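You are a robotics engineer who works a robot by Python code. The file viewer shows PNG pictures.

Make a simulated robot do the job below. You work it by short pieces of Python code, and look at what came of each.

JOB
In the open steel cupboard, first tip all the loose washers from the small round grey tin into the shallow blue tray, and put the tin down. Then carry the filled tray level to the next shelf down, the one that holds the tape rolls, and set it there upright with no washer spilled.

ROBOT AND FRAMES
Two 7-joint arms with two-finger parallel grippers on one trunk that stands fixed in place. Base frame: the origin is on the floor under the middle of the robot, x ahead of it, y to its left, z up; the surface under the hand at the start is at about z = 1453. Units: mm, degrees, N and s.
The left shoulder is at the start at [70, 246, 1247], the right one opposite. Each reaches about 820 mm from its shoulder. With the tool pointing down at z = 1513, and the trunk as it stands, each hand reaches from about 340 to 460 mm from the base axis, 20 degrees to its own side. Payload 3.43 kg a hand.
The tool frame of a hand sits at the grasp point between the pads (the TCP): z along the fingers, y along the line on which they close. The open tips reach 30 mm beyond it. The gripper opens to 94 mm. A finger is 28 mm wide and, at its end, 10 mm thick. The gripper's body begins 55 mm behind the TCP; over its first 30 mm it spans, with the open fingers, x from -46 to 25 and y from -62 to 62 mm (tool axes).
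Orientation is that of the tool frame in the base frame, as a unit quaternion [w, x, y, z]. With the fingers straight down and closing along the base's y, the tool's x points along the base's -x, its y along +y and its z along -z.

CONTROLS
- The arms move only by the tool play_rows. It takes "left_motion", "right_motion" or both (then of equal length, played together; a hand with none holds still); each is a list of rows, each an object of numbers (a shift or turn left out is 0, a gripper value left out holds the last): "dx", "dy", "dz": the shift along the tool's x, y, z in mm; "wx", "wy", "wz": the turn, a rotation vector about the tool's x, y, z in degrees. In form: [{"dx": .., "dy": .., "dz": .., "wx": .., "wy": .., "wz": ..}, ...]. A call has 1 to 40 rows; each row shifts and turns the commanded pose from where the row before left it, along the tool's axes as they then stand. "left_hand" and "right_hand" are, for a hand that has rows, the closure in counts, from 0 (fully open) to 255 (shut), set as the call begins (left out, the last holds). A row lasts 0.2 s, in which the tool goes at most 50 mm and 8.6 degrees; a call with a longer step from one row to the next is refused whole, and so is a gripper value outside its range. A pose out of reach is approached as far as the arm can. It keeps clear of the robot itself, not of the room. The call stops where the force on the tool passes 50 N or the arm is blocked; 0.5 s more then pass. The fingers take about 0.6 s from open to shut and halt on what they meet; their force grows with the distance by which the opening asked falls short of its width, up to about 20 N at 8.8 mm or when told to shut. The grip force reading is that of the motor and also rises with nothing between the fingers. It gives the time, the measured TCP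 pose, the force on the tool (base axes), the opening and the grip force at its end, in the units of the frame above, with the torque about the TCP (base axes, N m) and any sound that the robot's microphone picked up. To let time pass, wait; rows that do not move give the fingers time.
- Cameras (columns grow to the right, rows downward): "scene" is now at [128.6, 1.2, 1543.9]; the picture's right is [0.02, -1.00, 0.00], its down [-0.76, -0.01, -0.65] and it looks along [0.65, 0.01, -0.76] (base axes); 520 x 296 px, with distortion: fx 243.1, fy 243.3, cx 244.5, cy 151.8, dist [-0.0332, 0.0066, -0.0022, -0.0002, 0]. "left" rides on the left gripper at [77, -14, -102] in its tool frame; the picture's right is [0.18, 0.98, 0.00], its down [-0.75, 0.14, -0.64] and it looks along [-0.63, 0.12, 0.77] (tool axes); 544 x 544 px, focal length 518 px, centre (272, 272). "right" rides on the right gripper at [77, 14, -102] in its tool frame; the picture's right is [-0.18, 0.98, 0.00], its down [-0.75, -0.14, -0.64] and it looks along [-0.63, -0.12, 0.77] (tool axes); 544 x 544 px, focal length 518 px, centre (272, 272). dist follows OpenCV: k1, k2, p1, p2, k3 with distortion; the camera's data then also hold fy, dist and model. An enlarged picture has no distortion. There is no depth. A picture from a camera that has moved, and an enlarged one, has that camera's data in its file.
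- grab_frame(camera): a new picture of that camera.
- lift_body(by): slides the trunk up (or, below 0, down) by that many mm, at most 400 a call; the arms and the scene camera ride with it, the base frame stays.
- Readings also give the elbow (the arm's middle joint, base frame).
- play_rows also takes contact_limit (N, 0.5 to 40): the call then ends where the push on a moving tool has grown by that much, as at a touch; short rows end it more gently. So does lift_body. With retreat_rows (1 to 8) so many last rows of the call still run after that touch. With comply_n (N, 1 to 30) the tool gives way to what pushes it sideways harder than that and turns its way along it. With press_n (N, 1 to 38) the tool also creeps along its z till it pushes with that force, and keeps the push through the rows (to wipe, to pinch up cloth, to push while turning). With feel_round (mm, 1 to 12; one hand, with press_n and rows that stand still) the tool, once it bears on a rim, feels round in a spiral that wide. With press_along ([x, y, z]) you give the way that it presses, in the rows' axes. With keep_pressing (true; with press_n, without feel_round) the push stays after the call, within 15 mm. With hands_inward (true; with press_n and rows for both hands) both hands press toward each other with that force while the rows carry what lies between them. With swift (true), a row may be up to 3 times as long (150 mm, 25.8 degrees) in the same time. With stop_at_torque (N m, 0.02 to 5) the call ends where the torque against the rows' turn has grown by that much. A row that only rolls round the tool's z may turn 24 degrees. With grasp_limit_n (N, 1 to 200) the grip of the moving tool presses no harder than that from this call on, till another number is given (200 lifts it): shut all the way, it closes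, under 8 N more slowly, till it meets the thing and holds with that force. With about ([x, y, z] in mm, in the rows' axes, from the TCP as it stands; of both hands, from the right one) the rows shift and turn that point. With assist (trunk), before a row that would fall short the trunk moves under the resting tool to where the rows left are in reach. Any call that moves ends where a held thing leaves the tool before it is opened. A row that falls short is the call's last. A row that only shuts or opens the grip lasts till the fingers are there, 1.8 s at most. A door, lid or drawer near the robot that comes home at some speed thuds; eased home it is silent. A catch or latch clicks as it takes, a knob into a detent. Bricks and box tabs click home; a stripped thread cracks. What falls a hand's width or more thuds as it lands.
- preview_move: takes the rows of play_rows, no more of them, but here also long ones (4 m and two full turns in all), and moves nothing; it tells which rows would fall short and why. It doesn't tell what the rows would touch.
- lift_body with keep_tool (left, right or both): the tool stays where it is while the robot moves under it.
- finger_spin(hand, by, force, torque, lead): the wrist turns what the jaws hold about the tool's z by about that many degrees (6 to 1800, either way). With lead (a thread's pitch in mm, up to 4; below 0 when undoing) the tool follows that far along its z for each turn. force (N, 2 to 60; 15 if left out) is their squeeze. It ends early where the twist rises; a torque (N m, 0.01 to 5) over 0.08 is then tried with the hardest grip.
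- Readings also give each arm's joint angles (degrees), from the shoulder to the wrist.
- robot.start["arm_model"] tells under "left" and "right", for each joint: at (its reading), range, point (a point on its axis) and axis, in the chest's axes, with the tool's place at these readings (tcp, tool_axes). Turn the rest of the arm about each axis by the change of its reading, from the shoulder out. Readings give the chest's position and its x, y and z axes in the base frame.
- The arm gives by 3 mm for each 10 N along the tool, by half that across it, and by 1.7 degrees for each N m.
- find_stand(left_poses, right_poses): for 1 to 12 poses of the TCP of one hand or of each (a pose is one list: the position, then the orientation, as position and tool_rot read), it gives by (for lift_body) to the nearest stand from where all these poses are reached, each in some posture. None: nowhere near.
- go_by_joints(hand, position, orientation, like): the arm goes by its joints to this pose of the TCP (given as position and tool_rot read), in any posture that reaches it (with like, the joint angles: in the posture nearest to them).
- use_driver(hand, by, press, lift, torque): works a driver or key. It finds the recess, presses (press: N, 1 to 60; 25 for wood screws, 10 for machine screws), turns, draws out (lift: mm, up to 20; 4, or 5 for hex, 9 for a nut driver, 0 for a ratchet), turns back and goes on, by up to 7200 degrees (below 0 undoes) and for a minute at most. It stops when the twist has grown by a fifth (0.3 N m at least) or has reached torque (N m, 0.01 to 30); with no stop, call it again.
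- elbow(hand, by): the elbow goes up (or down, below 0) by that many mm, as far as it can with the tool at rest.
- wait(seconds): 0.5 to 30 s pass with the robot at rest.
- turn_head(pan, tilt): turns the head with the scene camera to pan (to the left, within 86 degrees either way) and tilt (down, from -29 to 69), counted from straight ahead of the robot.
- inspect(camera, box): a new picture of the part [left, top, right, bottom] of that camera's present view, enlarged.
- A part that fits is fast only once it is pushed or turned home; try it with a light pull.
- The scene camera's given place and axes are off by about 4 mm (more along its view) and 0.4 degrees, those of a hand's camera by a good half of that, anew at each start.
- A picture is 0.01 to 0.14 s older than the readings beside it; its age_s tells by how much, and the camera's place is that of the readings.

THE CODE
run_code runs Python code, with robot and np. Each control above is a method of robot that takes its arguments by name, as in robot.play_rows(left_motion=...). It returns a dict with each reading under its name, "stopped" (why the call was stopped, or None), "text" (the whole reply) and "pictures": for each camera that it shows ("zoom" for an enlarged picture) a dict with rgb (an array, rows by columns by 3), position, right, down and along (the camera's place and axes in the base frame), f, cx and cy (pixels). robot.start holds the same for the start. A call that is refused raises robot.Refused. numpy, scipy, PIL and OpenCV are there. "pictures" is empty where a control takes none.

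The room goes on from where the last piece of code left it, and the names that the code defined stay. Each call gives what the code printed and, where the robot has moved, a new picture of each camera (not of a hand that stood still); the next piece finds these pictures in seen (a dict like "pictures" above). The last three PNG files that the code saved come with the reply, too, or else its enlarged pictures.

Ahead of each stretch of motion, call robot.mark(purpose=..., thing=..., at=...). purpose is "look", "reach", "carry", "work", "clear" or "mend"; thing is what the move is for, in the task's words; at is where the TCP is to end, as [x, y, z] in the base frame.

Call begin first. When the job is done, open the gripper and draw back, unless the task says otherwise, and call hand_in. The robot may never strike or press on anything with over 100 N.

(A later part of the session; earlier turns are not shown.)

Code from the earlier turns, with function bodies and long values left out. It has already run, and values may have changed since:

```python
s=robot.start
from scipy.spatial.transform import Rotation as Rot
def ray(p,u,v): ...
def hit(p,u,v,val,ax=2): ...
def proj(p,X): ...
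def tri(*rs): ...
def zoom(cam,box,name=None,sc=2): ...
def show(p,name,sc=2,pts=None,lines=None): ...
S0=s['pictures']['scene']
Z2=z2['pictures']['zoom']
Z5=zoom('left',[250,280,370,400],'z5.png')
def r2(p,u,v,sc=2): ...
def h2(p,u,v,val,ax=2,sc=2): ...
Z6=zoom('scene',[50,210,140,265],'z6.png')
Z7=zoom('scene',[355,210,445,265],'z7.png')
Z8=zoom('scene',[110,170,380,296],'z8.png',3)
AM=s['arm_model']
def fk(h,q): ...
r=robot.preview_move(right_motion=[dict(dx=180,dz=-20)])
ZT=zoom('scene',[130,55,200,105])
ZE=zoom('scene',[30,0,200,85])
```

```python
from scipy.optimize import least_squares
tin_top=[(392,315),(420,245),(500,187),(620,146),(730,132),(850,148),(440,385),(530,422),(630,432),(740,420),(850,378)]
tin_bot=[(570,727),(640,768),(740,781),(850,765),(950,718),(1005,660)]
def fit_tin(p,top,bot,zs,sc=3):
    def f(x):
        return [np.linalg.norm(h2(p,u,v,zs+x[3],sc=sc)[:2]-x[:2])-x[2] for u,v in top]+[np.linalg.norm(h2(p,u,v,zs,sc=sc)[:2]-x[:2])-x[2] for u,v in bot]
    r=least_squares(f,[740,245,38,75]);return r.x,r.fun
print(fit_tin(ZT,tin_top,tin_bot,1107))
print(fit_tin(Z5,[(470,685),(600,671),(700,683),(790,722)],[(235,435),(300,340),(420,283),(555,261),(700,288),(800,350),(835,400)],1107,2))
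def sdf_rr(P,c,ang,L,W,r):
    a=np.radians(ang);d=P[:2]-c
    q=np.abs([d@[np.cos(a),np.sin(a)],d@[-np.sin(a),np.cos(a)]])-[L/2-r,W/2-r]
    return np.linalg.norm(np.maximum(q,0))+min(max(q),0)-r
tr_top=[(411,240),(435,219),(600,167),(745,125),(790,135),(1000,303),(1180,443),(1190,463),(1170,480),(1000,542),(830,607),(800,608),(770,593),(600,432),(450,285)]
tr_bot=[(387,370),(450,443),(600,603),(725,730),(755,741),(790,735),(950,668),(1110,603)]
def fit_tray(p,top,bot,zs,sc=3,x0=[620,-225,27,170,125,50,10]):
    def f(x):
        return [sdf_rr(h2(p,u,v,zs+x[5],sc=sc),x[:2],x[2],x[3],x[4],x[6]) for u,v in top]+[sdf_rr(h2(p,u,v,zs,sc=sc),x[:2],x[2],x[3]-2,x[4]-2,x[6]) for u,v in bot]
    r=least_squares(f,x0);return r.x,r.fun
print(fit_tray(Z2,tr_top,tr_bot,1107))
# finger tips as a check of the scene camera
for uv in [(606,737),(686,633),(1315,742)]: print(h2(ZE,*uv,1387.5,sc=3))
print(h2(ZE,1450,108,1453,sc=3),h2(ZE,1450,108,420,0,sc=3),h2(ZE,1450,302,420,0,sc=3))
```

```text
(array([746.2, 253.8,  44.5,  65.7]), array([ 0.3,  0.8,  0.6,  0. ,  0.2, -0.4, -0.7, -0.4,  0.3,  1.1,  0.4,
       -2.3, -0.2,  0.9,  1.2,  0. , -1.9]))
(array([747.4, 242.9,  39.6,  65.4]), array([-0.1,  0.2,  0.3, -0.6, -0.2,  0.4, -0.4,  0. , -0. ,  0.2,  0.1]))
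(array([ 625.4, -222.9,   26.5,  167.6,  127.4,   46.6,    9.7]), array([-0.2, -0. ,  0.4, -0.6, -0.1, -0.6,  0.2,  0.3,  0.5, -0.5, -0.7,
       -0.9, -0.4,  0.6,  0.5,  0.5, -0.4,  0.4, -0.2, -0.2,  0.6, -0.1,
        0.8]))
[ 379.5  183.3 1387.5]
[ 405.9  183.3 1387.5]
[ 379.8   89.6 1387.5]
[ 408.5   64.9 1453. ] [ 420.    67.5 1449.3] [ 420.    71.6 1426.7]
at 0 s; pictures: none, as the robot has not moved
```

```python
def fit_tin2(p,top,bot,zs,sc=3):
    def f(x):
        return [np.linalg.norm(h2(p,u,v,zs+x[4],sc=sc)[:2]-x[:2])-x[2] for u,v in top]+[np.linalg.norm(h2(p,u,v,zs,sc=sc)[:2]-x[:2])-x[3] for u,v in bot]
    r=least_squares(f,[740,245,42,38,70]);return r.x,r.fun
print(fit_tin2(ZT,tin_top,tin_bot,1107))
def Rtool(yaw,pitch,roll=0):
    # z forward (yaw, pitched down), x up (camera on top) at roll 0
    B=np.array([[0,0,1],[0,-1,0],[1,0,0]],float)
    return Rot.from_euler('ZY',[yaw,pitch],degrees=True).as_matrix()@B@Rot.from_euler('z',roll,degrees=True).as_matrix()
def q2R(q): return Rot.from_quat([q[1],q[2],q[3],q[0]]).as_matrix()
def R2q(R):
    q=Rot.from_matrix(R).as_quat();return [float(q[3]),float(q[0]),float(q[1]),float(q[2])]
chest=np.array([0,-0.6,1247.])
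def jac(h,q):
    p,R,pts,axs=fk(h,q)
    return p,R,np.vstack([np.cross(axs,p-pts).T/1000,axs.T])
def ik(h,P,R,q0,cz=None,it=60):
    c=chest.copy()
    if cz is not None:c[2]=cz
    q=np.array(q0,float);lim=np.array(AM[h]['range'])
    for i in range(it):
        p,Rc,J=jac(h,q)
        e=np.r_[(np.array(P)-c-p)/1000,Rot.from_matrix(R@Rc.T).as_rotvec()]
        if np.linalg.norm(e)<1e-5:break
        dq=J.T@np.linalg.solve(J@J.T+1e-4*np.eye(6),e)
        dq*=min(1,0.3/np.abs(dq).max())
        q=np.clip(q+np.degrees(dq),lim[:,0],lim[:,1])
    return q,np.linalg.norm(e)
BOX={'top':([415,-430,1425],[850,450,1453]),'sh1':([420,-430,1083],[850,450,1107]),'sh2':([420,-430,737],[850,450,765]),
 'wl':([412,422,0],[850,450,1453]),'wr':([412,-435,0],[850,-407,1453]),'back':([825,-430,0],[850,450,1453]),'catch':([420,-60,1107],[432,-10,1136])}
def dbox(P,lo,hi):
    q=np.maximum(np.array(lo)-P,P-np.array(hi));return np.linalg.norm(np.maximum(q,0),axis=-1)+np.minimum(q.max(-1),0)
def denv(P):
    D={k:dbox(P,*b) for k,b in BOX.items()}
    for k,o,sg in [('dl',np.array([410,437.]),1),('dr',np.array([410,-415.]),-1)]:
        d=np.array([-np.cos(np.radians(14)),sg*np.sin(np.radians(14))])
        t=np.clip((P[:,:2]-o)@d,0,440);e=np.linalg.norm(P[:,:2]-o-t[:,None]*d,axis=1)
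        D[k]=np.hypot(e,np.maximum(P[:,2]-1453,0))
    return D
def hand_spheres(w=94):
    S=[]
    for sy in(-1,1):
        for z in(23,5,-15,-40):
            for x in(-7,7):S.append((x,sy*(w/2+7),z,8))
        for z in(-65,-80):
            for x in(-36,15):
                for y in (20,52):S.append((x,sy*y,z,11))
    S+=[(0,0,-110,50),(0,0,-150,48),(80,0,-108,30),(50,0,-115,25)]
    return np.array(S,float)
def spheres(h,q,cz=None,w=94):
    c=chest.copy()
    if cz is not None:c[2]=cz
    p,R,pts,axs=fk(h,q);p=p+c;pts=pts+c
    H=hand_spheres(w);P=[H[:,:3]@R.T+p];r=[H[:,3]];n=['hand']*len(H)
    t=np.linspace(0,1,8)[:,None]
    P+=[pts[1]+t*(pts[3]-pts[1]),pts[3]+t*(pts[4]-pts[3]),pts[4]+t*(pts[5]-pts[4])];r+=[np.full(8,62),np.full(8,60),np.full(8,55)];n+=['upper']*8+['elbow']*8+['fore']*8
    return np.vstack(P),np.concatenate(r),n
def clear(h,q,cz=None,w=94):
    P,r,n=spheres(h,q,cz,w);D=denv(P);out={}
    for grp in(['hand'],['upper','elbow','fore']):
        m=np.isin(n,grp);b=min((float((d-r)[m].min()),k) for k,d in D.items());out[grp[0] if len(grp)==1 else 'arm']=(round(b[0]),b[1])
    return out
def sols(h,P,R,cz=None,n=60):
    rng=np.random.default_rng(0);lim=np.array(AM[h]['range']);out=[]
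    for i in range(n):
        q,e=ik(h,P,R,rng.uniform(lim[:,0],lim[:,1]),cz)
        if e<1e-3: out.append(q)
    return out
def rep(h,q,cz=None,w=94):
    c=chest.copy()
    if cz is not None:c[2]=cz
    p,R,pts,_=fk(h,q);print(np.round(q).astype(int),'tcp',np.round(p+c).astype(int),'elb',np.round(pts[3]+c).astype(int),clear(h,q,cz,w))
for nm,P,R in [('grasp',[745,245,1150],Rtool(0,15)),('pour0',[640,-170,1220],Rtool(-40,15)),('pour+',[640,-190,1220],Rtool(-40,15,135)),('pour-',[600,-230,1220],Rtool(-40,15,-135))]:
    print(nm)
    for q in sorted(sols('left',P,R,n=50),key=lambda q:(q[5]>0,q[0])): rep('left',q)
```

```text
'arm': (-16, 'dl')}
[ 124   28   29   87 -159  -39  -39] tcp [ 745  245 1150] elb [ 302  368 1373] {'hand': (14, 'sh1'), 'arm': (24, 'wl')}
[ 126   25   25   87 -160  -38  -33] tcp [ 745  245 1150] elb [ 303  354 1383] {'hand': (14, 'sh1'), 'arm': (27, 'top')}
[ -60  147 -143   87    2   40  112] tcp [ 745  245 1150] elb [ 300  388 1354] {'hand': (14, 'sh1'), 'arm': (9, 'wl')}
[ 46  30 147  87  -6  55  23] tcp [ 745  245 1150] elb [ 274  378 1087] {'hand': (14, 'sh1'), 'arm': (-32, 'sh1')}
[ 46  30 147  87  -6  55  23] tcp [ 745  245 1150] elb [ 274  378 1087] {'hand': (14, 'sh1'), 'arm': (-32, 'sh1')}
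[ 46  30 147  87  -6  55  23] tcp [ 745  245 1150] elb [ 274  378 1087] {'hand': (14, 'sh1'), 'arm': (-32, 'sh1')}
[ 49  34 141  87  -5  54  28] tcp [ 745  245 1150] elb [ 276  392 1102] {'hand': (14, 'sh1'), 'arm': (-25, 'sh1')}
[ 53  37 136  87  -3  54  33] tcp [ 745  245 1150] elb [ 277  403 1116] {'hand': (14, 'sh1'), 'arm': (-17, 'sh1')}
[ 75  46 103  87   1  49  58] tcp [ 745  245 1150] elb [ 285  435 1196] {'hand': (14, 'sh1'), 'arm': (-30, 'dl')}
[80 47 96 87  2 48 63] tcp [ 745  245 1150] elb [ 286  437 1212] {'hand': (14, 'sh1'), 'arm': (-32, 'dl')}
[104  44  63  87   3  44  87] tcp [ 745  245 1150] elb [ 294  427 1290] {'hand': (14, 'sh1'), 'arm': (-24, 'dl')}
[113  39  49  87   3  42  98] tcp [ 745  245 1150] elb [ 297  411 1322] {'hand': (14, 'sh1'), 'arm': (-10, 'dl')}
[ 127  -23  -23   87  -19   37 -150] tcp [ 745  245 1150] elb [ 303  143 1388] {'hand': (14, 'sh1'), 'arm': (24, 'top')}
[ 127  -23  -23   87  -19   37 -150] tcp [ 745  245 1150] elb [ 303  143 1388] {'hand': (14, 'sh1'), 'arm': (24, 'top')}
[127  22  22  87  -1  37 133] tcp [ 745  245 1150] elb [ 304  343 1391] {'hand': (14, 'sh1'), 'arm': (21, 'top')}
[ 128  -21  -21   87  -18   37 -153] tcp [ 745  245 1150] elb [ 304  152 1393] {'hand': (14, 'sh1'), 'arm': (20, 'top')}
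[128  19  19  87  -1  37 137] tcp [ 745  245 1150] elb [ 304  332 1396] {'hand': (14, 'sh1'), 'arm': (17, 'top')}
[130  14  13  87  -3  36 146] tcp [ 745  245 1150] elb [ 305  309 1406] {'hand': (14, 'sh1'), 'arm': (10, 'top')}
[ 131  -10   -9   87  -13   36 -172] tcp [ 745  245 1150] elb [ 306  200 1412] {'hand': (14, 'sh1'), 'arm': (6, 'top')}
[ 131  -10   -9   87  -13   36 -172] tcp [ 745  245 1150] elb [ 306  200 1412] {'hand': (14, 'sh1'), 'arm': (6, 'top')}
[131   9   9  87  -5  36 155] tcp [ 745  245 1150] elb [ 306  287 1412] {'hand': (14, 'sh1'), 'arm': (5, 'top')}
[132  -1  -1  87  -9  35 172] tcp [ 745  245 1150] elb [ 306  242 1417] {'hand': (14, 'sh1'), 'arm': (2, 'top')}
[132  -1  -1  87  -9  35 172] tcp [ 745  245 1150] elb [ 306  242 1417] {'hand': (14, 'sh1'), 'arm': (2, 'top')}
pour0
[  54  -11  140   78 -148  -59 -150] tcp [ 640 -170 1220] elb [ 311  171 1103] {'hand': (70, 'top'), 'arm': (-11, 'sh1')}
[  74    3  114   78 -140  -50 -126] tcp [ 640 -170 1220] elb [ 352  235 1177] {'hand': (70, 'top'), 'arm': (28, 'sh1')}
[  95    7   87   78 -138  -39 -102] tcp [ 640 -170 1220] elb [ 360  253 1272] {'hand': (70, 'top'), 'arm': (88, 'catch')}
[ 106    6   74   78 -140  -33  -88] tcp [ 640 -170 1220] elb [ 352  246 1319] {'hand': (70, 'top'), 'arm': (54, 'top')}
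[ 106    6   74   78 -140  -33  -88] tcp [ 640 -170 1220] elb [ 352  245 1319] {'hand': (70, 'top'), 'arm': (54, 'top')}
[ 127   -7   47   78 -159  -22  -41] tcp [ 640 -170 1220] elb [ 310  191 1403] {'hand': (70, 'top'), 'arm': (-1, 'top')}
[ 51 -15 145  78  -3  60  -8] tcp [ 640 -170 1220] elb [ 300  153 1094] {'hand': (70, 'top'), 'arm': (-8, 'sh1')}
[ 65  -1 125  78   9  54  16] tcp [ 640 -170 1220] elb [ 339  214 1142] {'hand': (70, 'top'), 'arm': (5, 'sh1')}
[ 80   6 106  78  17  47  36] tcp [ 640 -170 1220] elb [ 358  245 1204] {'hand': (70, 'top'), 'arm': (49, 'sh1')}
[87  7 98 78 20 43 46] tcp [ 640 -170 1220] elb [ 361  252 1234] {'hand': (70, 'top'), 'arm': (75, 'sh1')}
[122  -2  54  78  16  24 111] tcp [ 640 -170 1220] elb [ 324  210 1384] {'hand': (70, 'top'), 'arm': (8, 'top')}
[124  -4  50  78  14  23 118] tcp [ 640 -170 1220] elb [ 318  202 1393] {'hand': (70, 'top'), 'arm': (3, 'top')}
[127  -7  47  78  10  22 128] tcp [ 640 -170 1220] elb [ 310  191 1402] {'hand': (70, 'top'), 'arm': (-1, 'top')}
[130 -10  42  78   4  21 141] tcp [ 640 -170 1220] elb [ 299  177 1412] {'hand': (70, 'top'), 'arm': (-2, 'top')}
[133 -13  38  78  -3  21 153] tcp [ 640 -170 1220] elb [ 289  162 1420] {'hand': (70, 'top'), 'arm': (0, 'top')}
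[137 -19  31  78 -13  21 172] tcp [ 640 -170 1220] elb [ 272  138 1427] {'hand': (70, 'top'), 'arm': (8, 'top')}
[137 -19  31  78 -13  21 172] tcp [ 640 -170 1220] elb [ 272  138 1427] {'hand': (70, 'top'), 'arm': (8, 'top')}
pour+
[  73   -1  116   74 -142  -50   97] tcp [ 640 -190 1220] elb [ 349  213 1173] {'hand': (56, 'sh1'), 'arm': (26, 'sh1')}
[  76    0  112   74 -141  -49  101] tcp [ 640 -190 1220] elb [ 353  219 1187] {'hand': (56, 'sh1'), 'arm': (35, 'sh1')}
[ 111    0   68   74 -141  -30  144] tcp [ 640 -190 1220] elb [ 345  218 1339] {'hand': (56, 'sh1'), 'arm': (38, 'top')}
[ 128  -12   44   74 -159  -20 -172] tcp [ 640 -190 1220] elb [ 303  166 1402] {'hand': (56, 'sh1'), 'arm': (2, 'top')}
[ 130  -14   40   74 -164  -20 -162] tcp [ 640 -190 1220] elb [ 295  155 1408] {'hand': (56, 'sh1'), 'arm': (2, 'top')}
[  51  -20  147   74   -6   59 -145] tcp [ 640 -190 1220] elb [ 292  130 1099] {'hand': (56, 'sh1'), 'arm': (-2, 'catch')}
[  58  -12  136   74    1   57 -132] tcp [ 640 -190 1220] elb [ 317  165 1117] {'hand': (56, 'sh1'), 'arm': (-6, 'sh1')}
[  61   -9  132   74    3   55 -127] tcp [ 640 -190 1220] elb [ 326  178 1127] {'hand': (56, 'sh1'), 'arm': (-3, 'sh1')}
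[  77    1  110   74   14   48 -103] tcp [ 640 -190 1220] elb [ 355  221 1193] {'hand': (56, 'sh1'), 'arm': (40, 'sh1')}
[ 96   3  86  74  23  38 -76] tcp [ 640 -190 1220] elb [ 359  233 1275] {'hand': (56, 'sh1'), 'arm': (88, 'catch')}
[ 96   3  86  74  23  38 -76] tcp [ 640 -190 1220] elb [ 359  233 1276] {'hand': (56, 'sh1'), 'arm': (88, 'catch')}
[103   2  77  74  24  34 -65] tcp [ 640 -190 1220] elb [ 354  229 1306] {'hand': (56, 'sh1'), 'arm': (64, 'top')}
[103   2  77  74  24  34 -65] tcp [ 640 -190 1220] elb [ 354  228 1306] {'hand': (56, 'sh1'), 'arm': (64, 'top')}
[109   1  70  74  24  31 -55] tcp [ 640 -190 1220] elb [ 348  221 1330] {'hand': (56, 'sh1'), 'arm': (45, 'top')}
pour-
[  88   -2   96   76 -141  -49   32] tcp [ 600 -230 1220] elb [ 358  207 1240] {'hand': (56, 'sh1'), 'arm': (69, 'catch')}
[ 50 -23 141  76 -13  61 133] tcp [ 600 -230 1220] elb [ 282  115 1097] {'hand': (56, 'sh1'), 'arm': (-1, 'catch')}
[ 59 -14 130  76  -6  60 147] tcp [ 600 -230 1220] elb [ 315  152 1121] {'hand': (56, 'sh1'), 'arm': (5, 'sh1')}
[ 68  -8 119  76   1  57 159] tcp [ 600 -230 1220] elb [ 337  178 1153] {'hand': (56, 'sh1'), 'arm': (17, 'sh1')}
[ 75  -5 110  76   6  55 170] tcp [ 600 -230 1220] elb [ 349  194 1185] {'hand': (56, 'sh1'), 'arm': (38, 'sh1')}
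[ 77  -4 108  76   7  54 172] tcp [ 600 -230 1220] elb [ 351  196 1192] {'hand': (56, 'sh1'), 'arm': (43, 'sh1')}
[  89   -2   94   76   14   49 -172] tcp [ 600 -230 1220] elb [ 358  207 1246] {'hand': (56, 'sh1'), 'arm': (71, 'catch')}
[  94   -2   90   76   16   47 -166] tcp [ 600 -230 1220] elb [ 358  208 1265] {'hand': (56, 'sh1'), 'arm': (78, 'catch')}
[  95   -2   88   76   16   46 -164] tcp [ 600 -230 1220] elb [ 357  208 1273] {'hand': (56, 'sh1'), 'arm': (80, 'catch')}
[ 110   -4   71   76   22   38 -143] tcp [ 600 -230 1220] elb [ 342  195 1336] {'hand': (56, 'sh1'), 'arm': (43, 'top')}
[ 111   -5   70   76   22   38 -142] tcp [ 600 -230 1220] elb [ 341  194 1339] {'hand': (56, 'sh1'), 'arm': (41, 'top')}
[ 115   -6   65   76   23   35 -134] tcp [ 600 -230 1220] elb [ 333  186 1357] {'hand': (56, 'sh1'), 'arm': (29, 'top')}
[ 121   -9   59   76   23   32 -123] tcp [ 600 -230 1220] elb [ 320  173 1378] {'hand': (56, 'sh1'), 'arm': (18, 'top')}
[136 -22  40  76  14  23 -82] tcp [ 600 -230 1220] elb [ 267  119 1419] {'hand': (56, 'sh1'), 'arm': (24, 'top')}
at 0 s; pictures: none, as the robot has not moved
```

```python
print(fit_tin2(ZT,tin_top,tin_bot,1107))
def ik_fix(h,P,R,q0,j,val,cz=None):
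    c=chest.copy()
    if cz is not None:c[2]=cz
    q=np.array(q0,float);q[j]=val;idx=[i for i in range(7) if i!=j]
    for i in range(80):
        p,Rc,J=jac(h,q);J=J[:,idx]
        e=np.r_[(np.array(P)-c-p)/1000,Rot.from_matrix(R@Rc.T).as_rotvec()]
        if np.linalg.norm(e)<1e-5:break
        dq=J.T@np.linalg.solve(J@J.T+1e-5*np.eye(6),e);dq*=min(1,0.2/np.abs(dq).max());q[idx]+=np.degrees(dq)
    return q,np.linalg.norm(e)
for yaw in (12,22,32):
    print('yaw',yaw)
    q=np.array([124,28,29,87,0,39,120.])
    for q3 in (10,25,40,55,70,85,100):
        q,e=ik_fix('left',[746,245,1148],Rtool(yaw,15),q,2,q3); rep('left',q)
```

```text
(array([740.6, 251.6,  44.2,  39.6,  69.1]), array([-0. ,  0.5,  0.3, -0.1,  0.1, -0.4, -1. , -0.7,  0.1,  0.9,  0.3,
        0.2,  0.1,  0. ,  0.1, -0.2, -0.3]))
yaw 12
[130   4  10  85  20  42 138] tcp [ 746  245 1148] elb [ 311  260 1409] {'hand': (12, 'sh1'), 'arm': (5, 'top')}
[125  18  25  85  15  49 118] tcp [ 746  245 1148] elb [ 314  322 1386] {'hand': (12, 'sh1'), 'arm': (21, 'top')}
[118  28  40  85  10  55 102] tcp [ 746  245 1148] elb [ 314  366 1350] {'hand': (12, 'sh1'), 'arm': (30, 'wl')}
[109  35  55  85   5  60  90] tcp [ 746  245 1148] elb [ 312  394 1311] {'hand': (12, 'sh1'), 'arm': (4, 'dl')}
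[99 40 70 85  0 63 79] tcp [ 746  245 1148] elb [ 309  409 1273] {'hand': (12, 'sh1'), 'arm': (-11, 'dl')}
[88 41 85 85 -5 65 70] tcp [ 746  245 1148] elb [ 306  415 1236] {'hand': (12, 'sh1'), 'arm': (-16, 'dl')}
[ 77  41 100  85 -10  66  61] tcp [ 746  245 1148] elb [ 302  414 1199] {'hand': (12, 'sh1'), 'arm': (-14, 'dl')}
yaw 22
[128  -1  10  81  37  48 127] tcp [ 746  245 1148] elb [ 316  234 1402] {'hand': (12, 'sh1'), 'arm': (6, 'top')}
[124  12  25  81  26  58 112] tcp [ 746  245 1148] elb [ 323  294 1383] {'hand': (12, 'sh1'), 'arm': (18, 'top')}
[117  23  40  81  16  66  98] tcp [ 746  245 1148] elb [ 325  339 1350] {'hand': (12, 'sh1'), 'arm': (35, 'sh1')}
[108  30  55  81   6  72  87] tcp [ 746  245 1148] elb [ 326  368 1312] {'hand': (12, 'sh1'), 'arm': (25, 'dl')}
[98 34 70 81 -2 76 77] tcp [ 746  245 1148] elb [ 324  385 1273] {'hand': (12, 'sh1'), 'arm': (9, 'dl')}
[88 36 85 81 -9 79 68] tcp [ 746  245 1148] elb [ 321  392 1235] {'hand': (12, 'sh1'), 'arm': (3, 'dl')}
[ 77  36 100  81 -17  80  60] tcp [ 746  245 1148] elb [ 317  390 1197] {'hand': (12, 'sh1'), 'arm': (6, 'dl')}
yaw 32
[125  -5  10  75  51  55 116] tcp [ 746  245 1148] elb [ 322  213 1388] {'hand': (12, 'sh1'), 'arm': (13, 'top')}
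[121   7  25  75  35  67 105] tcp [ 746  245 1148] elb [ 331  267 1374] {'hand': (12, 'sh1'), 'arm': (21, 'top')}
[115  16  40  75  21  76  95] tcp [ 746  245 1148] elb [ 336  309 1346] {'hand': (12, 'sh1'), 'arm': (35, 'sh1')}
[107  23  55  75   9  83  84] tcp [ 746  245 1148] elb [ 338  339 1310] {'hand': (12, 'sh1'), 'arm': (35, 'sh1')}
[98 28 70 75 -3 88 75] tcp [ 746  245 1148] elb [ 338  356 1272] {'hand': (12, 'sh1'), 'arm': (34, 'wl')}
[ 88  30  85  75 -13  91  66] tcp [ 746  245 1148] elb [ 336  363 1234] {'hand': (12, 'sh1'), 'arm': (27, 'dl')}
[ 78  29 100  75 -23  92  58] tcp [ 746  245 1148] elb [ 332  362 1196] {'hand': (12, 'sh1'), 'arm': (26, 'sh1')}
at 0 s; pictures: none, as the robot has not moved
```

```python
from scipy.interpolate import PchipInterpolator, CubicSpline
from scipy.spatial.transform import Slerp, RotationSpline
from scipy.ndimage import gaussian_filter1d
def path(way,vmm=30,vdeg=6.5,sig=0.06,ramp=3):
    """way: list of (P,R); returns smooth list of poses, one a row"""
    P=np.array([w[0] for w in way],float);Rs=Rot.from_matrix([w[1] for w in way])
    seg=np.maximum(np.linalg.norm(np.diff(P,axis=0),axis=1)/vmm,np.degrees((Rs[:-1].inv()*Rs[1:]).magnitude())/vdeg)+1e-6
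    T=np.r_[0,np.cumsum(seg)];N=600;t=np.linspace(0,T[-1],N)
    X=np.stack([np.interp(t,T,P[:,i]) for i in range(3)],1);Q=Slerp(T,Rs)(np.clip(t,0,T[-1])).as_quat()
    for i in range(1,N):
        if Q[i]@Q[i-1]<0:Q[i]*=-1
    A=np.hstack([X,Q])
    if len(way)>2 and sig>0:
        E=np.vstack([2*A[0]-A[:0:-1],A,2*A[-1]-A[-2::-1]]);A=gaussian_filter1d(E,sig*N,axis=0)[N-1:2*N-1]
    n=int(np.ceil(T[-1]))+ramp
    k=np.arange(n)+0.5;v=np.minimum(1,np.minimum(k,n-k)/max(ramp,1e-6));u=np.cumsum(v)/v.sum()*(N-1)
    B=np.stack([np.interp(u,np.arange(N),A[:,i]) for i in range(7)],1)
    return [(b[:3],Rot.from_quat(b[3:]).as_matrix()) for b in B]
def rows(start,poses):
    P,R=start;out=[]
    for P2,R2 in poses:
        d=R.T@(P2-P);w=np.degrees(Rot.from_matrix(R.T@R2).as_rotvec())
        out.append(dict(zip(['dx','dy','dz','wx','wy','wz'],[round(float(a),3) for a in np.r_[d,w]])));P,R=P2,R2
    return out
def sim(h,q,poses,cz=None):
    out=[]
    for P,R in poses:
        q,e=ik(h,P,R,q,cz);out.append(q)
        if e>2e-3:print('short',P,e)
    return out
def worst(h,qs,w=94):
    cs=[clear(h,q,w=w) for q in qs];return {k:min((c[k],i) for i,c in enumerate(cs)) for k in('hand','arm')}
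last=s
def cur(h='left'): return np.array(last[h+'_position'],float),q2R(last[h+'_tool_rot'])
def curq(h='left'): return np.array(last[h+'_joint angles'],float)
def st(r):
    global last
    last={**last,**r};print(r['text'])
Rg=Rtool(30,11);Pg=np.array([744,246,1153.])
Ppre=Pg-125*Rg[:,2]+[0,0,15]
qpre,e=ik_fix('left',Ppre,Rg,[110,20,50,100,10,90,85],2,55);rep('left',qpre)
P0,R0=cur()
def lean(yaw,a): return Rot.from_rotvec(np.radians(a)*np.array([np.sin(np.radians(yaw)),-np.cos(np.radians(yaw)),0])).as_matrix()@R0
for W,yaw,a in [([335,110,1500],0,0),([335,80,1400],0,0),([335,60,1340],-60,0),([335,60,1340],-60,30),([335,60,1300],-60,45),([335,60,1380],-70,30)]:
    R1=lean(yaw,a);P1=np.array(W)+190*R1[:,2]
    ps=path([(P0,R0),(P0+[-68,-10,-3],R0),(P1,R1)],sig=0.04)
    qs=sim('left',curq(),ps);print(W,yaw,a,len(ps),worst('left',qs[3:]));rep('left',qs[-1])
    js=[qs[-1]+(qpre-qs[-1])*t for t in np.linspace(0,1,25)];T=np.array([fk('left',q)[0]+chest for q in js])
    d=T[-1]-T[0];d/=np.linalg.norm(d)
    print('   joints',worst('left',js),'dev',np.linalg.norm(np.cross(T-T[0],d),axis=1).max().round(),'sink',(min(T[0,2],T[-1,2])-T[:,2].min()).round())
    print('   ',robot.preview_move(left_motion=rows(cur(),ps))['text'])
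```

```text
[118  27  55 103  -2 108  81] tcp [ 638  185 1192] elb [ 315  356 1358] {'hand': (51, 'sh1'), 'arm': (40, 'dl')}
[335, 110, 1500] 0 0 9 {'hand': ((30, 'top'), 3), 'arm': ((38, 'top'), 5)}
[ 163   36   58  114    2 -108   95] tcp [ 336  110 1310] elb [ 156  394 1482] {'hand': (30, 'top'), 'arm': (38, 'top')}
   joints {'hand': ((-28, 'top'), 7), 'arm': ((-45, 'top'), 8)} dev 226.0 sink 0.0
    every row is in reach
[335, 80, 1400] 0 0 13 {'hand': ((31, 'top'), 3), 'arm': ((25, 'top'), 6)}
[155  32  57 124 -15 -87  94] tcp [ 336   80 1210] elb [ 195  376 1475] {'hand': (55, 'top'), 'arm': (29, 'top')}
   joints {'hand': ((23, 'top'), 14), 'arm': ((10, 'top'), 7)} dev 222.0 sink 0.0
    every row is in reach
[335, 60, 1340] -60 0 15 {'hand': ((31, 'top'), 3), 'arm': ((26, 'top'), 6)}
[149  26  56 126 -25 -75  94] tcp [ 336   60 1150] elb [ 225  349 1470] {'hand': (71, 'catch'), 'arm': (57, 'top')}
   joints {'hand': ((35, 'catch'), 8), 'arm': ((20, 'top'), 15)} dev 222.0 sink 1.0
    every row is in reach
[335, 60, 1340] -60 30 15 {'hand': ((23, 'top'), 4), 'arm': ((26, 'top'), 6)}
[149  26  56 126 -47 -40  92] tcp [ 383  -22 1175] elb [ 225  349 1471] {'hand': (26, 'sh1'), 'arm': (57, 'top')}
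   joints {'hand': ((17, 'catch'), 1), 'arm': ((20, 'top'), 15)} dev 182.0 sink 0.0
    every row is in reach
[335, 60, 1300] -60 45 16 {'hand': ((-12, 'catch'), 12), 'arm': ((29, 'top'), 6)}
[157  14  44 128 -72  -6 103] tcp [ 403  -56 1166] elb [ 203  293 1502] {'hand': (-12, 'catch'), 'arm': (73, 'top')}
   joints {'hand': ((-12, 'catch'), 0), 'arm': ((19, 'top'), 16)} dev 177.0 sink 0.0
    every row is in reach
[335, 60, 1380] -70 30 14 {'hand': ((24, 'top'), 4), 'arm': ((26, 'top'), 6)}
[150  29  60 123 -33 -48  86] tcp [ 368  -29 1215] elb [ 217  361 1470] {'hand': (47, 'catch'), 'arm': (37, 'top')}
   joints {'hand': ((20, 'top'), 13), 'arm': ((18, 'top'), 14)} dev 178.0 sink 0.0
    every row is in reach
at 0 s; pictures: scene
```

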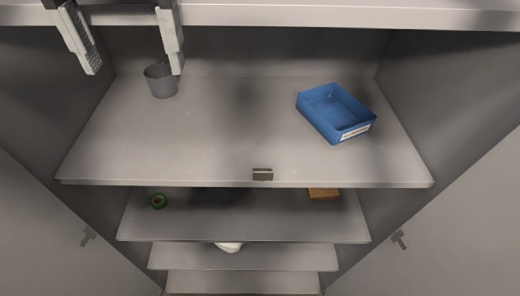

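```python
P1=np.array([338,140,1300.])
ps=path([(P0,R0),(P0+[-62,0,-4],R0),(P1,R0)],sig=0.1,vmm=28)
qs=sim('left',curq(),ps)
for q in qs: rep('left',q)
rw=rows(cur(),ps)
pv=robot.preview_move(left_motion=rw)['text'];print(pv)
if 'every row' in pv:
    robot.mark(purpose='reach',thing='small round grey tin',at=Pg.tolist())
    st(robot.play_rows(left_motion=rw))
    rep('left',curq())
```

```text
[ 167   24   49   86   20 -128   88] tcp [ 398  135 1417] elb [ 151  341 1510] {'hand': (2, 'top'), 'arm': (98, 'top')}
[ 169   25   49   88   20 -128   89] tcp [ 385  135 1416] elb [ 142  346 1510] {'hand': (15, 'top'), 'arm': (101, 'top')}
[ 170   28   51   92   20 -128   92] tcp [ 365  135 1414] elb [ 135  359 1507] {'hand': (19, 'top'), 'arm': (90, 'dl')}
[ 170   31   55   97   19 -128   96] tcp [ 346  135 1407] elb [ 132  375 1500] {'hand': (27, 'top'), 'arm': (74, 'dl')}
[ 170   34   55  102   15 -124   96] tcp [ 340  136 1387] elb [ 131  386 1495] {'hand': (28, 'top'), 'arm': (63, 'dl')}
[ 169   36   55  107   11 -119   95] tcp [ 339  137 1363] elb [ 135  396 1488] {'hand': (29, 'top'), 'arm': (50, 'dl')}
[ 167   38   55  111    6 -115   94] tcp [ 339  138 1338] elb [ 139  405 1481] {'hand': (27, 'top'), 'arm': (39, 'dl')}
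[ 166   39   55  115    3 -111   93] tcp [ 338  139 1317] elb [ 143  411 1475] {'hand': (27, 'top'), 'arm': (30, 'dl')}
[ 165   40   55  117    0 -109   93] tcp [ 338  140 1304] elb [ 146  414 1472] {'hand': (28, 'top'), 'arm': (26, 'dl')}
[ 165   41   55  117    0 -108   93] tcp [ 338  140 1300] elb [ 147  416 1470] {'hand': (29, 'top'), 'arm': (24, 'dl')}
every row is in reach
time: 1.9
left_position: [339.3, 134.5, 1380.4]
left_tool_rot: [0.003, 0.0, 1.0, 0.002]
left_force: [0.0, -0.6, -0.9]
left_ft_torque: [-0.01, -0.01, -0.02]
left_gripper_width: 94.0
left_finger_force: 0.1
left_joint angles: [161.0, 38.2, 65.8, 103.3, 12.4, -128.5, 105.5]
left_elbow: [160.9, 402.2, 1475.0]
right_position: [495.0, -283.5, 1488.0]
right_tool_rot: [0.001, 0.0, 1.0, 0.001]
right_force: [0.3, -0.2, -0.3]
right_ft_torque: [0.0, 0.0, 0.02]
right_gripper_width: 93.9
right_finger_force: 0.0
right_joint angles: [156.9, -0.5, -10.5, 40.5, 115.7, 158.7, 103.3]
right_elbow: [210.5, -248.7, 1501.3]
left joints allow a turn about the tool's z of: [320.0, -70.0]
the left forearm leant on something, up to 22 N
trunk travel left (down, up): [-827.0, 13.0]
chest position: [-0.7, -0.6, 1246.5]
chest axes: [[1.0, -0.0001, -0.0001], [0.0001, 1.0, 0.001], [0.0001, -0.001, 1.0]]
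head pan, tilt: [0.9, 49.4]
stops so far: 1
stopped in row 7 (left hand): the arm was blocked (forearm on something outside); the commanded pose is now the measured one
[ 161   38   66  103   12 -128  106] tcp [ 339  136 1381] elb [ 161  403 1474] {'hand': (29, 'top'), 'arm': (33, 'dl')}
at 2 s; pictures: scene, left
```

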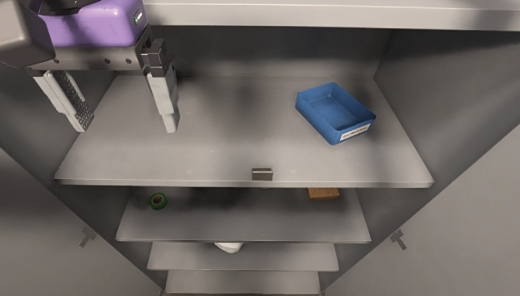

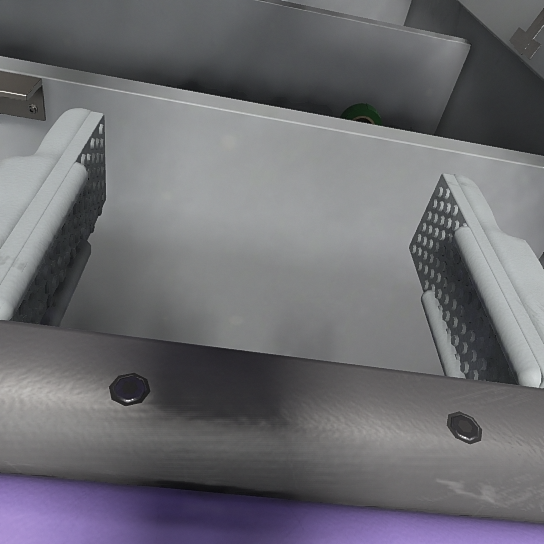

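```python
S1=seen['scene'];L1=seen['left']
Z6b=zoom('scene',[50,210,140,265],'z6.png')
robot.mark(purpose='look',thing='left elbow and cupboard door',at=cur()[0].tolist())
r=robot.turn_head(pan=70,tilt=18);st(r)
S2=robot.grab_frame(camera='scene')['pictures']['scene']
p,R,pts,axs=fk('left',curq())
d=np.array([-np.cos(np.radians(14)),np.sin(np.radians(14)),0])
show(S2,'s2.png',3,pts=pts[3:]+chest,lines=[np.array([410,437,1453])+np.linspace(0,400,10)[:,None]*d,pts[3:]+chest])
```

```text
time: 3.7
left_position: [339.4, 134.5, 1380.4]
left_tool_rot: [0.003, 0.0, 1.0, 0.002]
left_force: [0.1, -0.1, 0.2]
left_ft_torque: [0.0, 0.02, 0.0]
left_gripper_width: 94.0
left_finger_force: 0.1
left_joint angles: [161.0, 38.1, 65.8, 103.3, 12.4, -128.5, 105.4]
left_elbow: [160.9, 402.2, 1475.0]
right_position: [494.9, -283.3, 1488.0]
right_tool_rot: [0.001, -0.001, 1.0, 0.001]
right_force: [-0.1, -0.3, -0.2]
right_ft_torque: [-0.01, 0.01, 0.03]
right_gripper_width: 93.9
right_finger_force: 0.1
right_joint angles: [157.0, -0.5, -10.5, 40.6, 115.8, 158.6, 103.4]
right_elbow: [210.5, -248.7, 1501.3]
the left forearm leant on something, up to 4 N
trunk travel left (down, up): [-827.0, 13.0]
chest position: [-0.7, -0.4, 1246.6]
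chest axes: [[1.0, 0.0, -0.0001], [0.0, 1.0, 0.0009], [0.0001, -0.0009, 1.0]]
head pan, tilt: [69.9, 18.0]
stops so far: 1
at 4 s; pictures: scene, z6.png, s2.png
```

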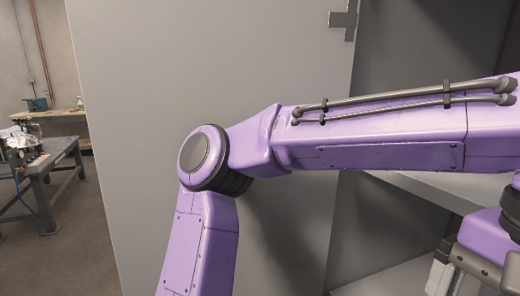

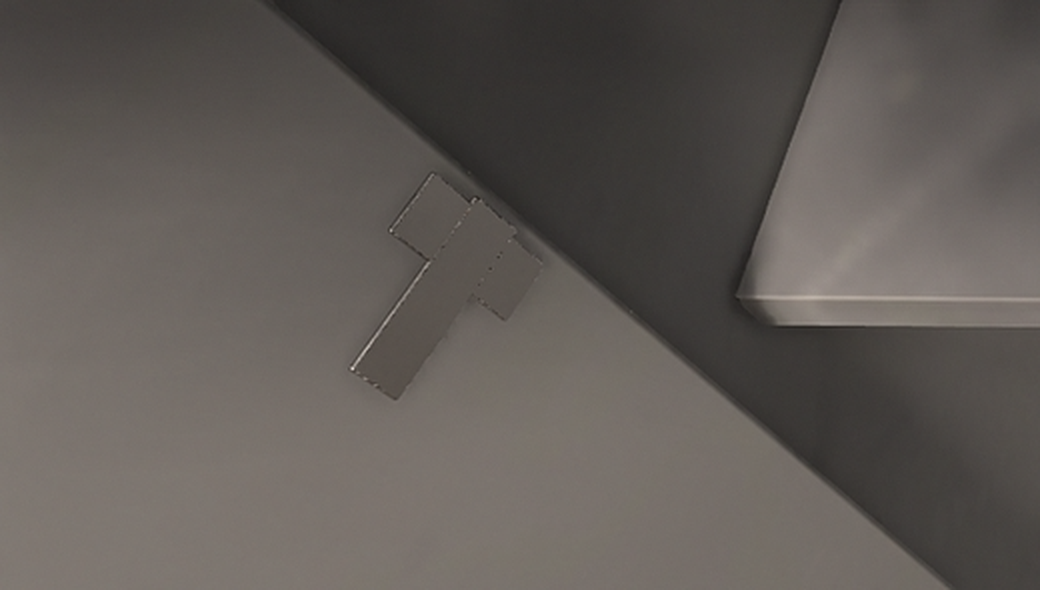

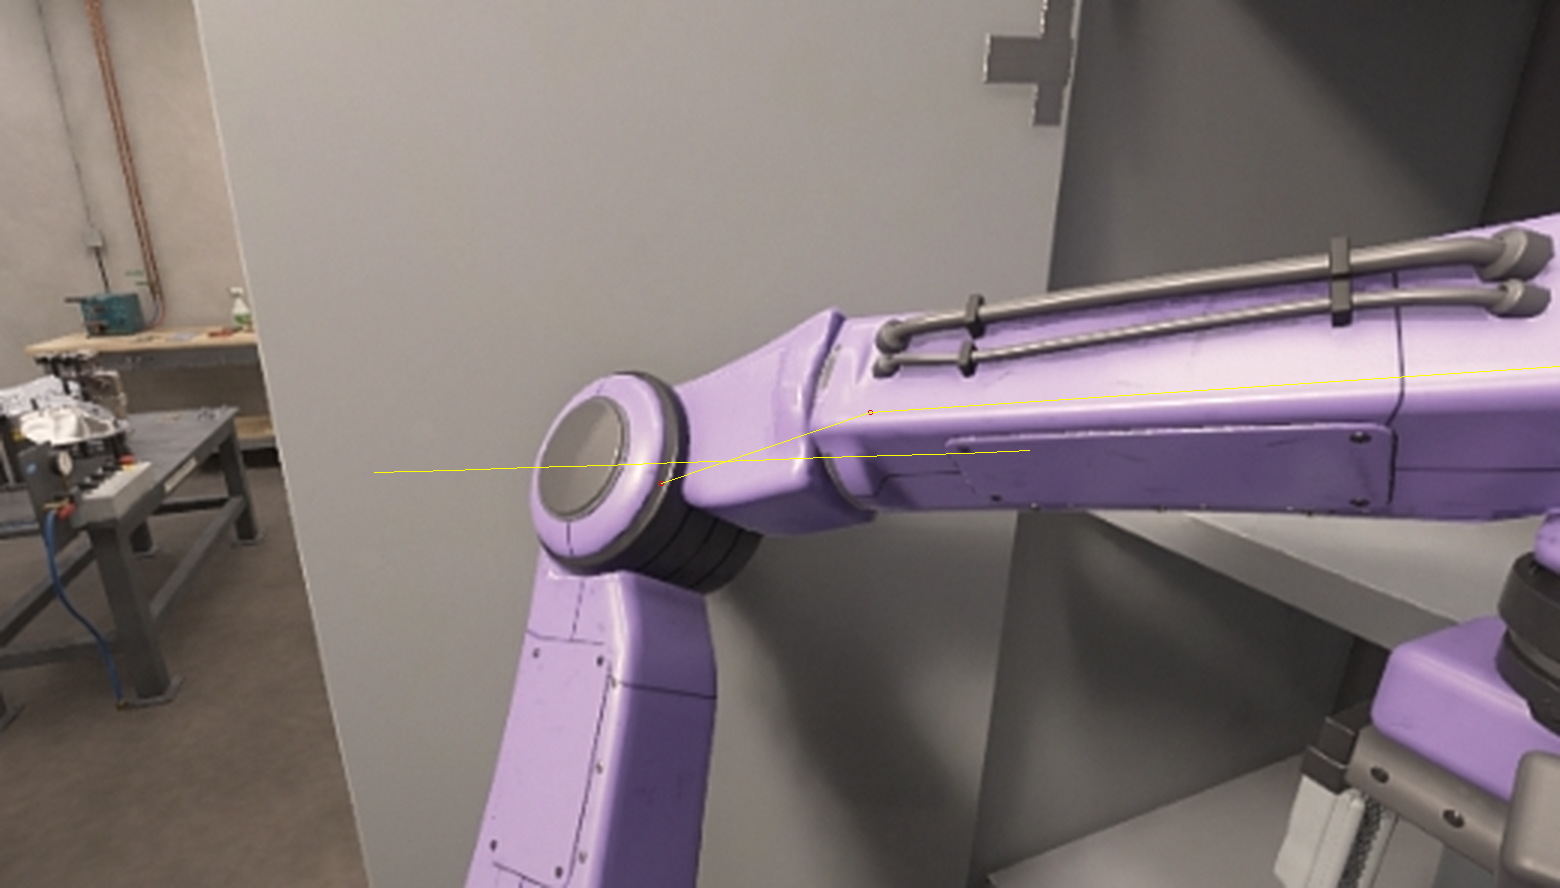

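```python
print({k:v for k,v in S2.items() if k!='rgb'})
for uv in [(197,10),(368,880)]:
    print('free edge',[h2(S2,*uv,y,ax=1,sc=3) for y in(500,550)])
for uv in [(1078,10),(968,880)]:
    print('hinge edge',[h2(S2,*uv,y,ax=1,sc=3) for y in(425,445)])
print('shelf corners',h2(S2,988,878,425,ax=1,sc=3),h2(S2,1040,530,425,ax=1,sc=3))
print('elbow axis',axs[3]*100,pts[3]+chest)
def circ(c,a,r):
    a=np.array(a,float);u=np.cross(a,[0.3,0.5,0.8]);u/=np.linalg.norm(u);v=np.cross(a,u);t=np.linspace(0,2*np.pi,40)[:,None];return c+r*(np.cos(t)*u+np.sin(t)*v)
E=pts[3]+chest
show(S2,'s2.png',3,lines=[circ(E+k*axs[3],axs[3],42) for k in(-55,55)]+[circ(pts[4]+chest-k*axs[4],axs[4],45) for k in(0,120)])
print('L1 lower shelf corner', [hit(L1,470,42,z) for z in(750,770)], 'upper edge',hit(L1,300,112,1107),hit(L1,540,164,1107))
show(S1,'s1.png',3)
show(L1,'l1.png',2)
```

```text
{'position': array([  82.6,   87.5, 1592.3]), 'right': array([ 0.9, -0.3, -0. ]), 'down': array([-0.1, -0.3, -1. ]), 'along': array([ 0.3,  0.9, -0.3]), 'f': 243.1, 'cx': 244.5, 'cy': 151.8, 'fy': 243.3, 'dist': array([-0.,  0., -0., -0.,  0.]), 'model': 'radial', 'age_s': 0.023}
free edge [array([ -15.3,  500. , 1680.5]), array([ -27.2,  550. , 1691.2])]
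free edge [array([ -18.3,  500. , 1191.2]), array([ -30.5,  550. , 1142.6])]
hinge edge [array([ 394.5,  425. , 1696.6]), array([ 413. ,  445. , 1702.7])]
hinge edge [array([ 396.7,  425. , 1111.3]), array([ 415.3,  445. , 1082.8])]
shelf corners [ 416.3  425.  1105.5] [ 415.9  425.  1402.2]
elbow axis [ 78.   32.3 -53.6] [ 161.   403.  1474.3]
L1 lower shelf corner [array([424.1, 421.5, 750. ]), array([419.6, 413.3, 770. ])] upper edge [ 415.7  169.9 1107. ] [ 422.5  369.7 1107. ]
at 4 s; pictures: s2.png, s1.png, l1.png
```

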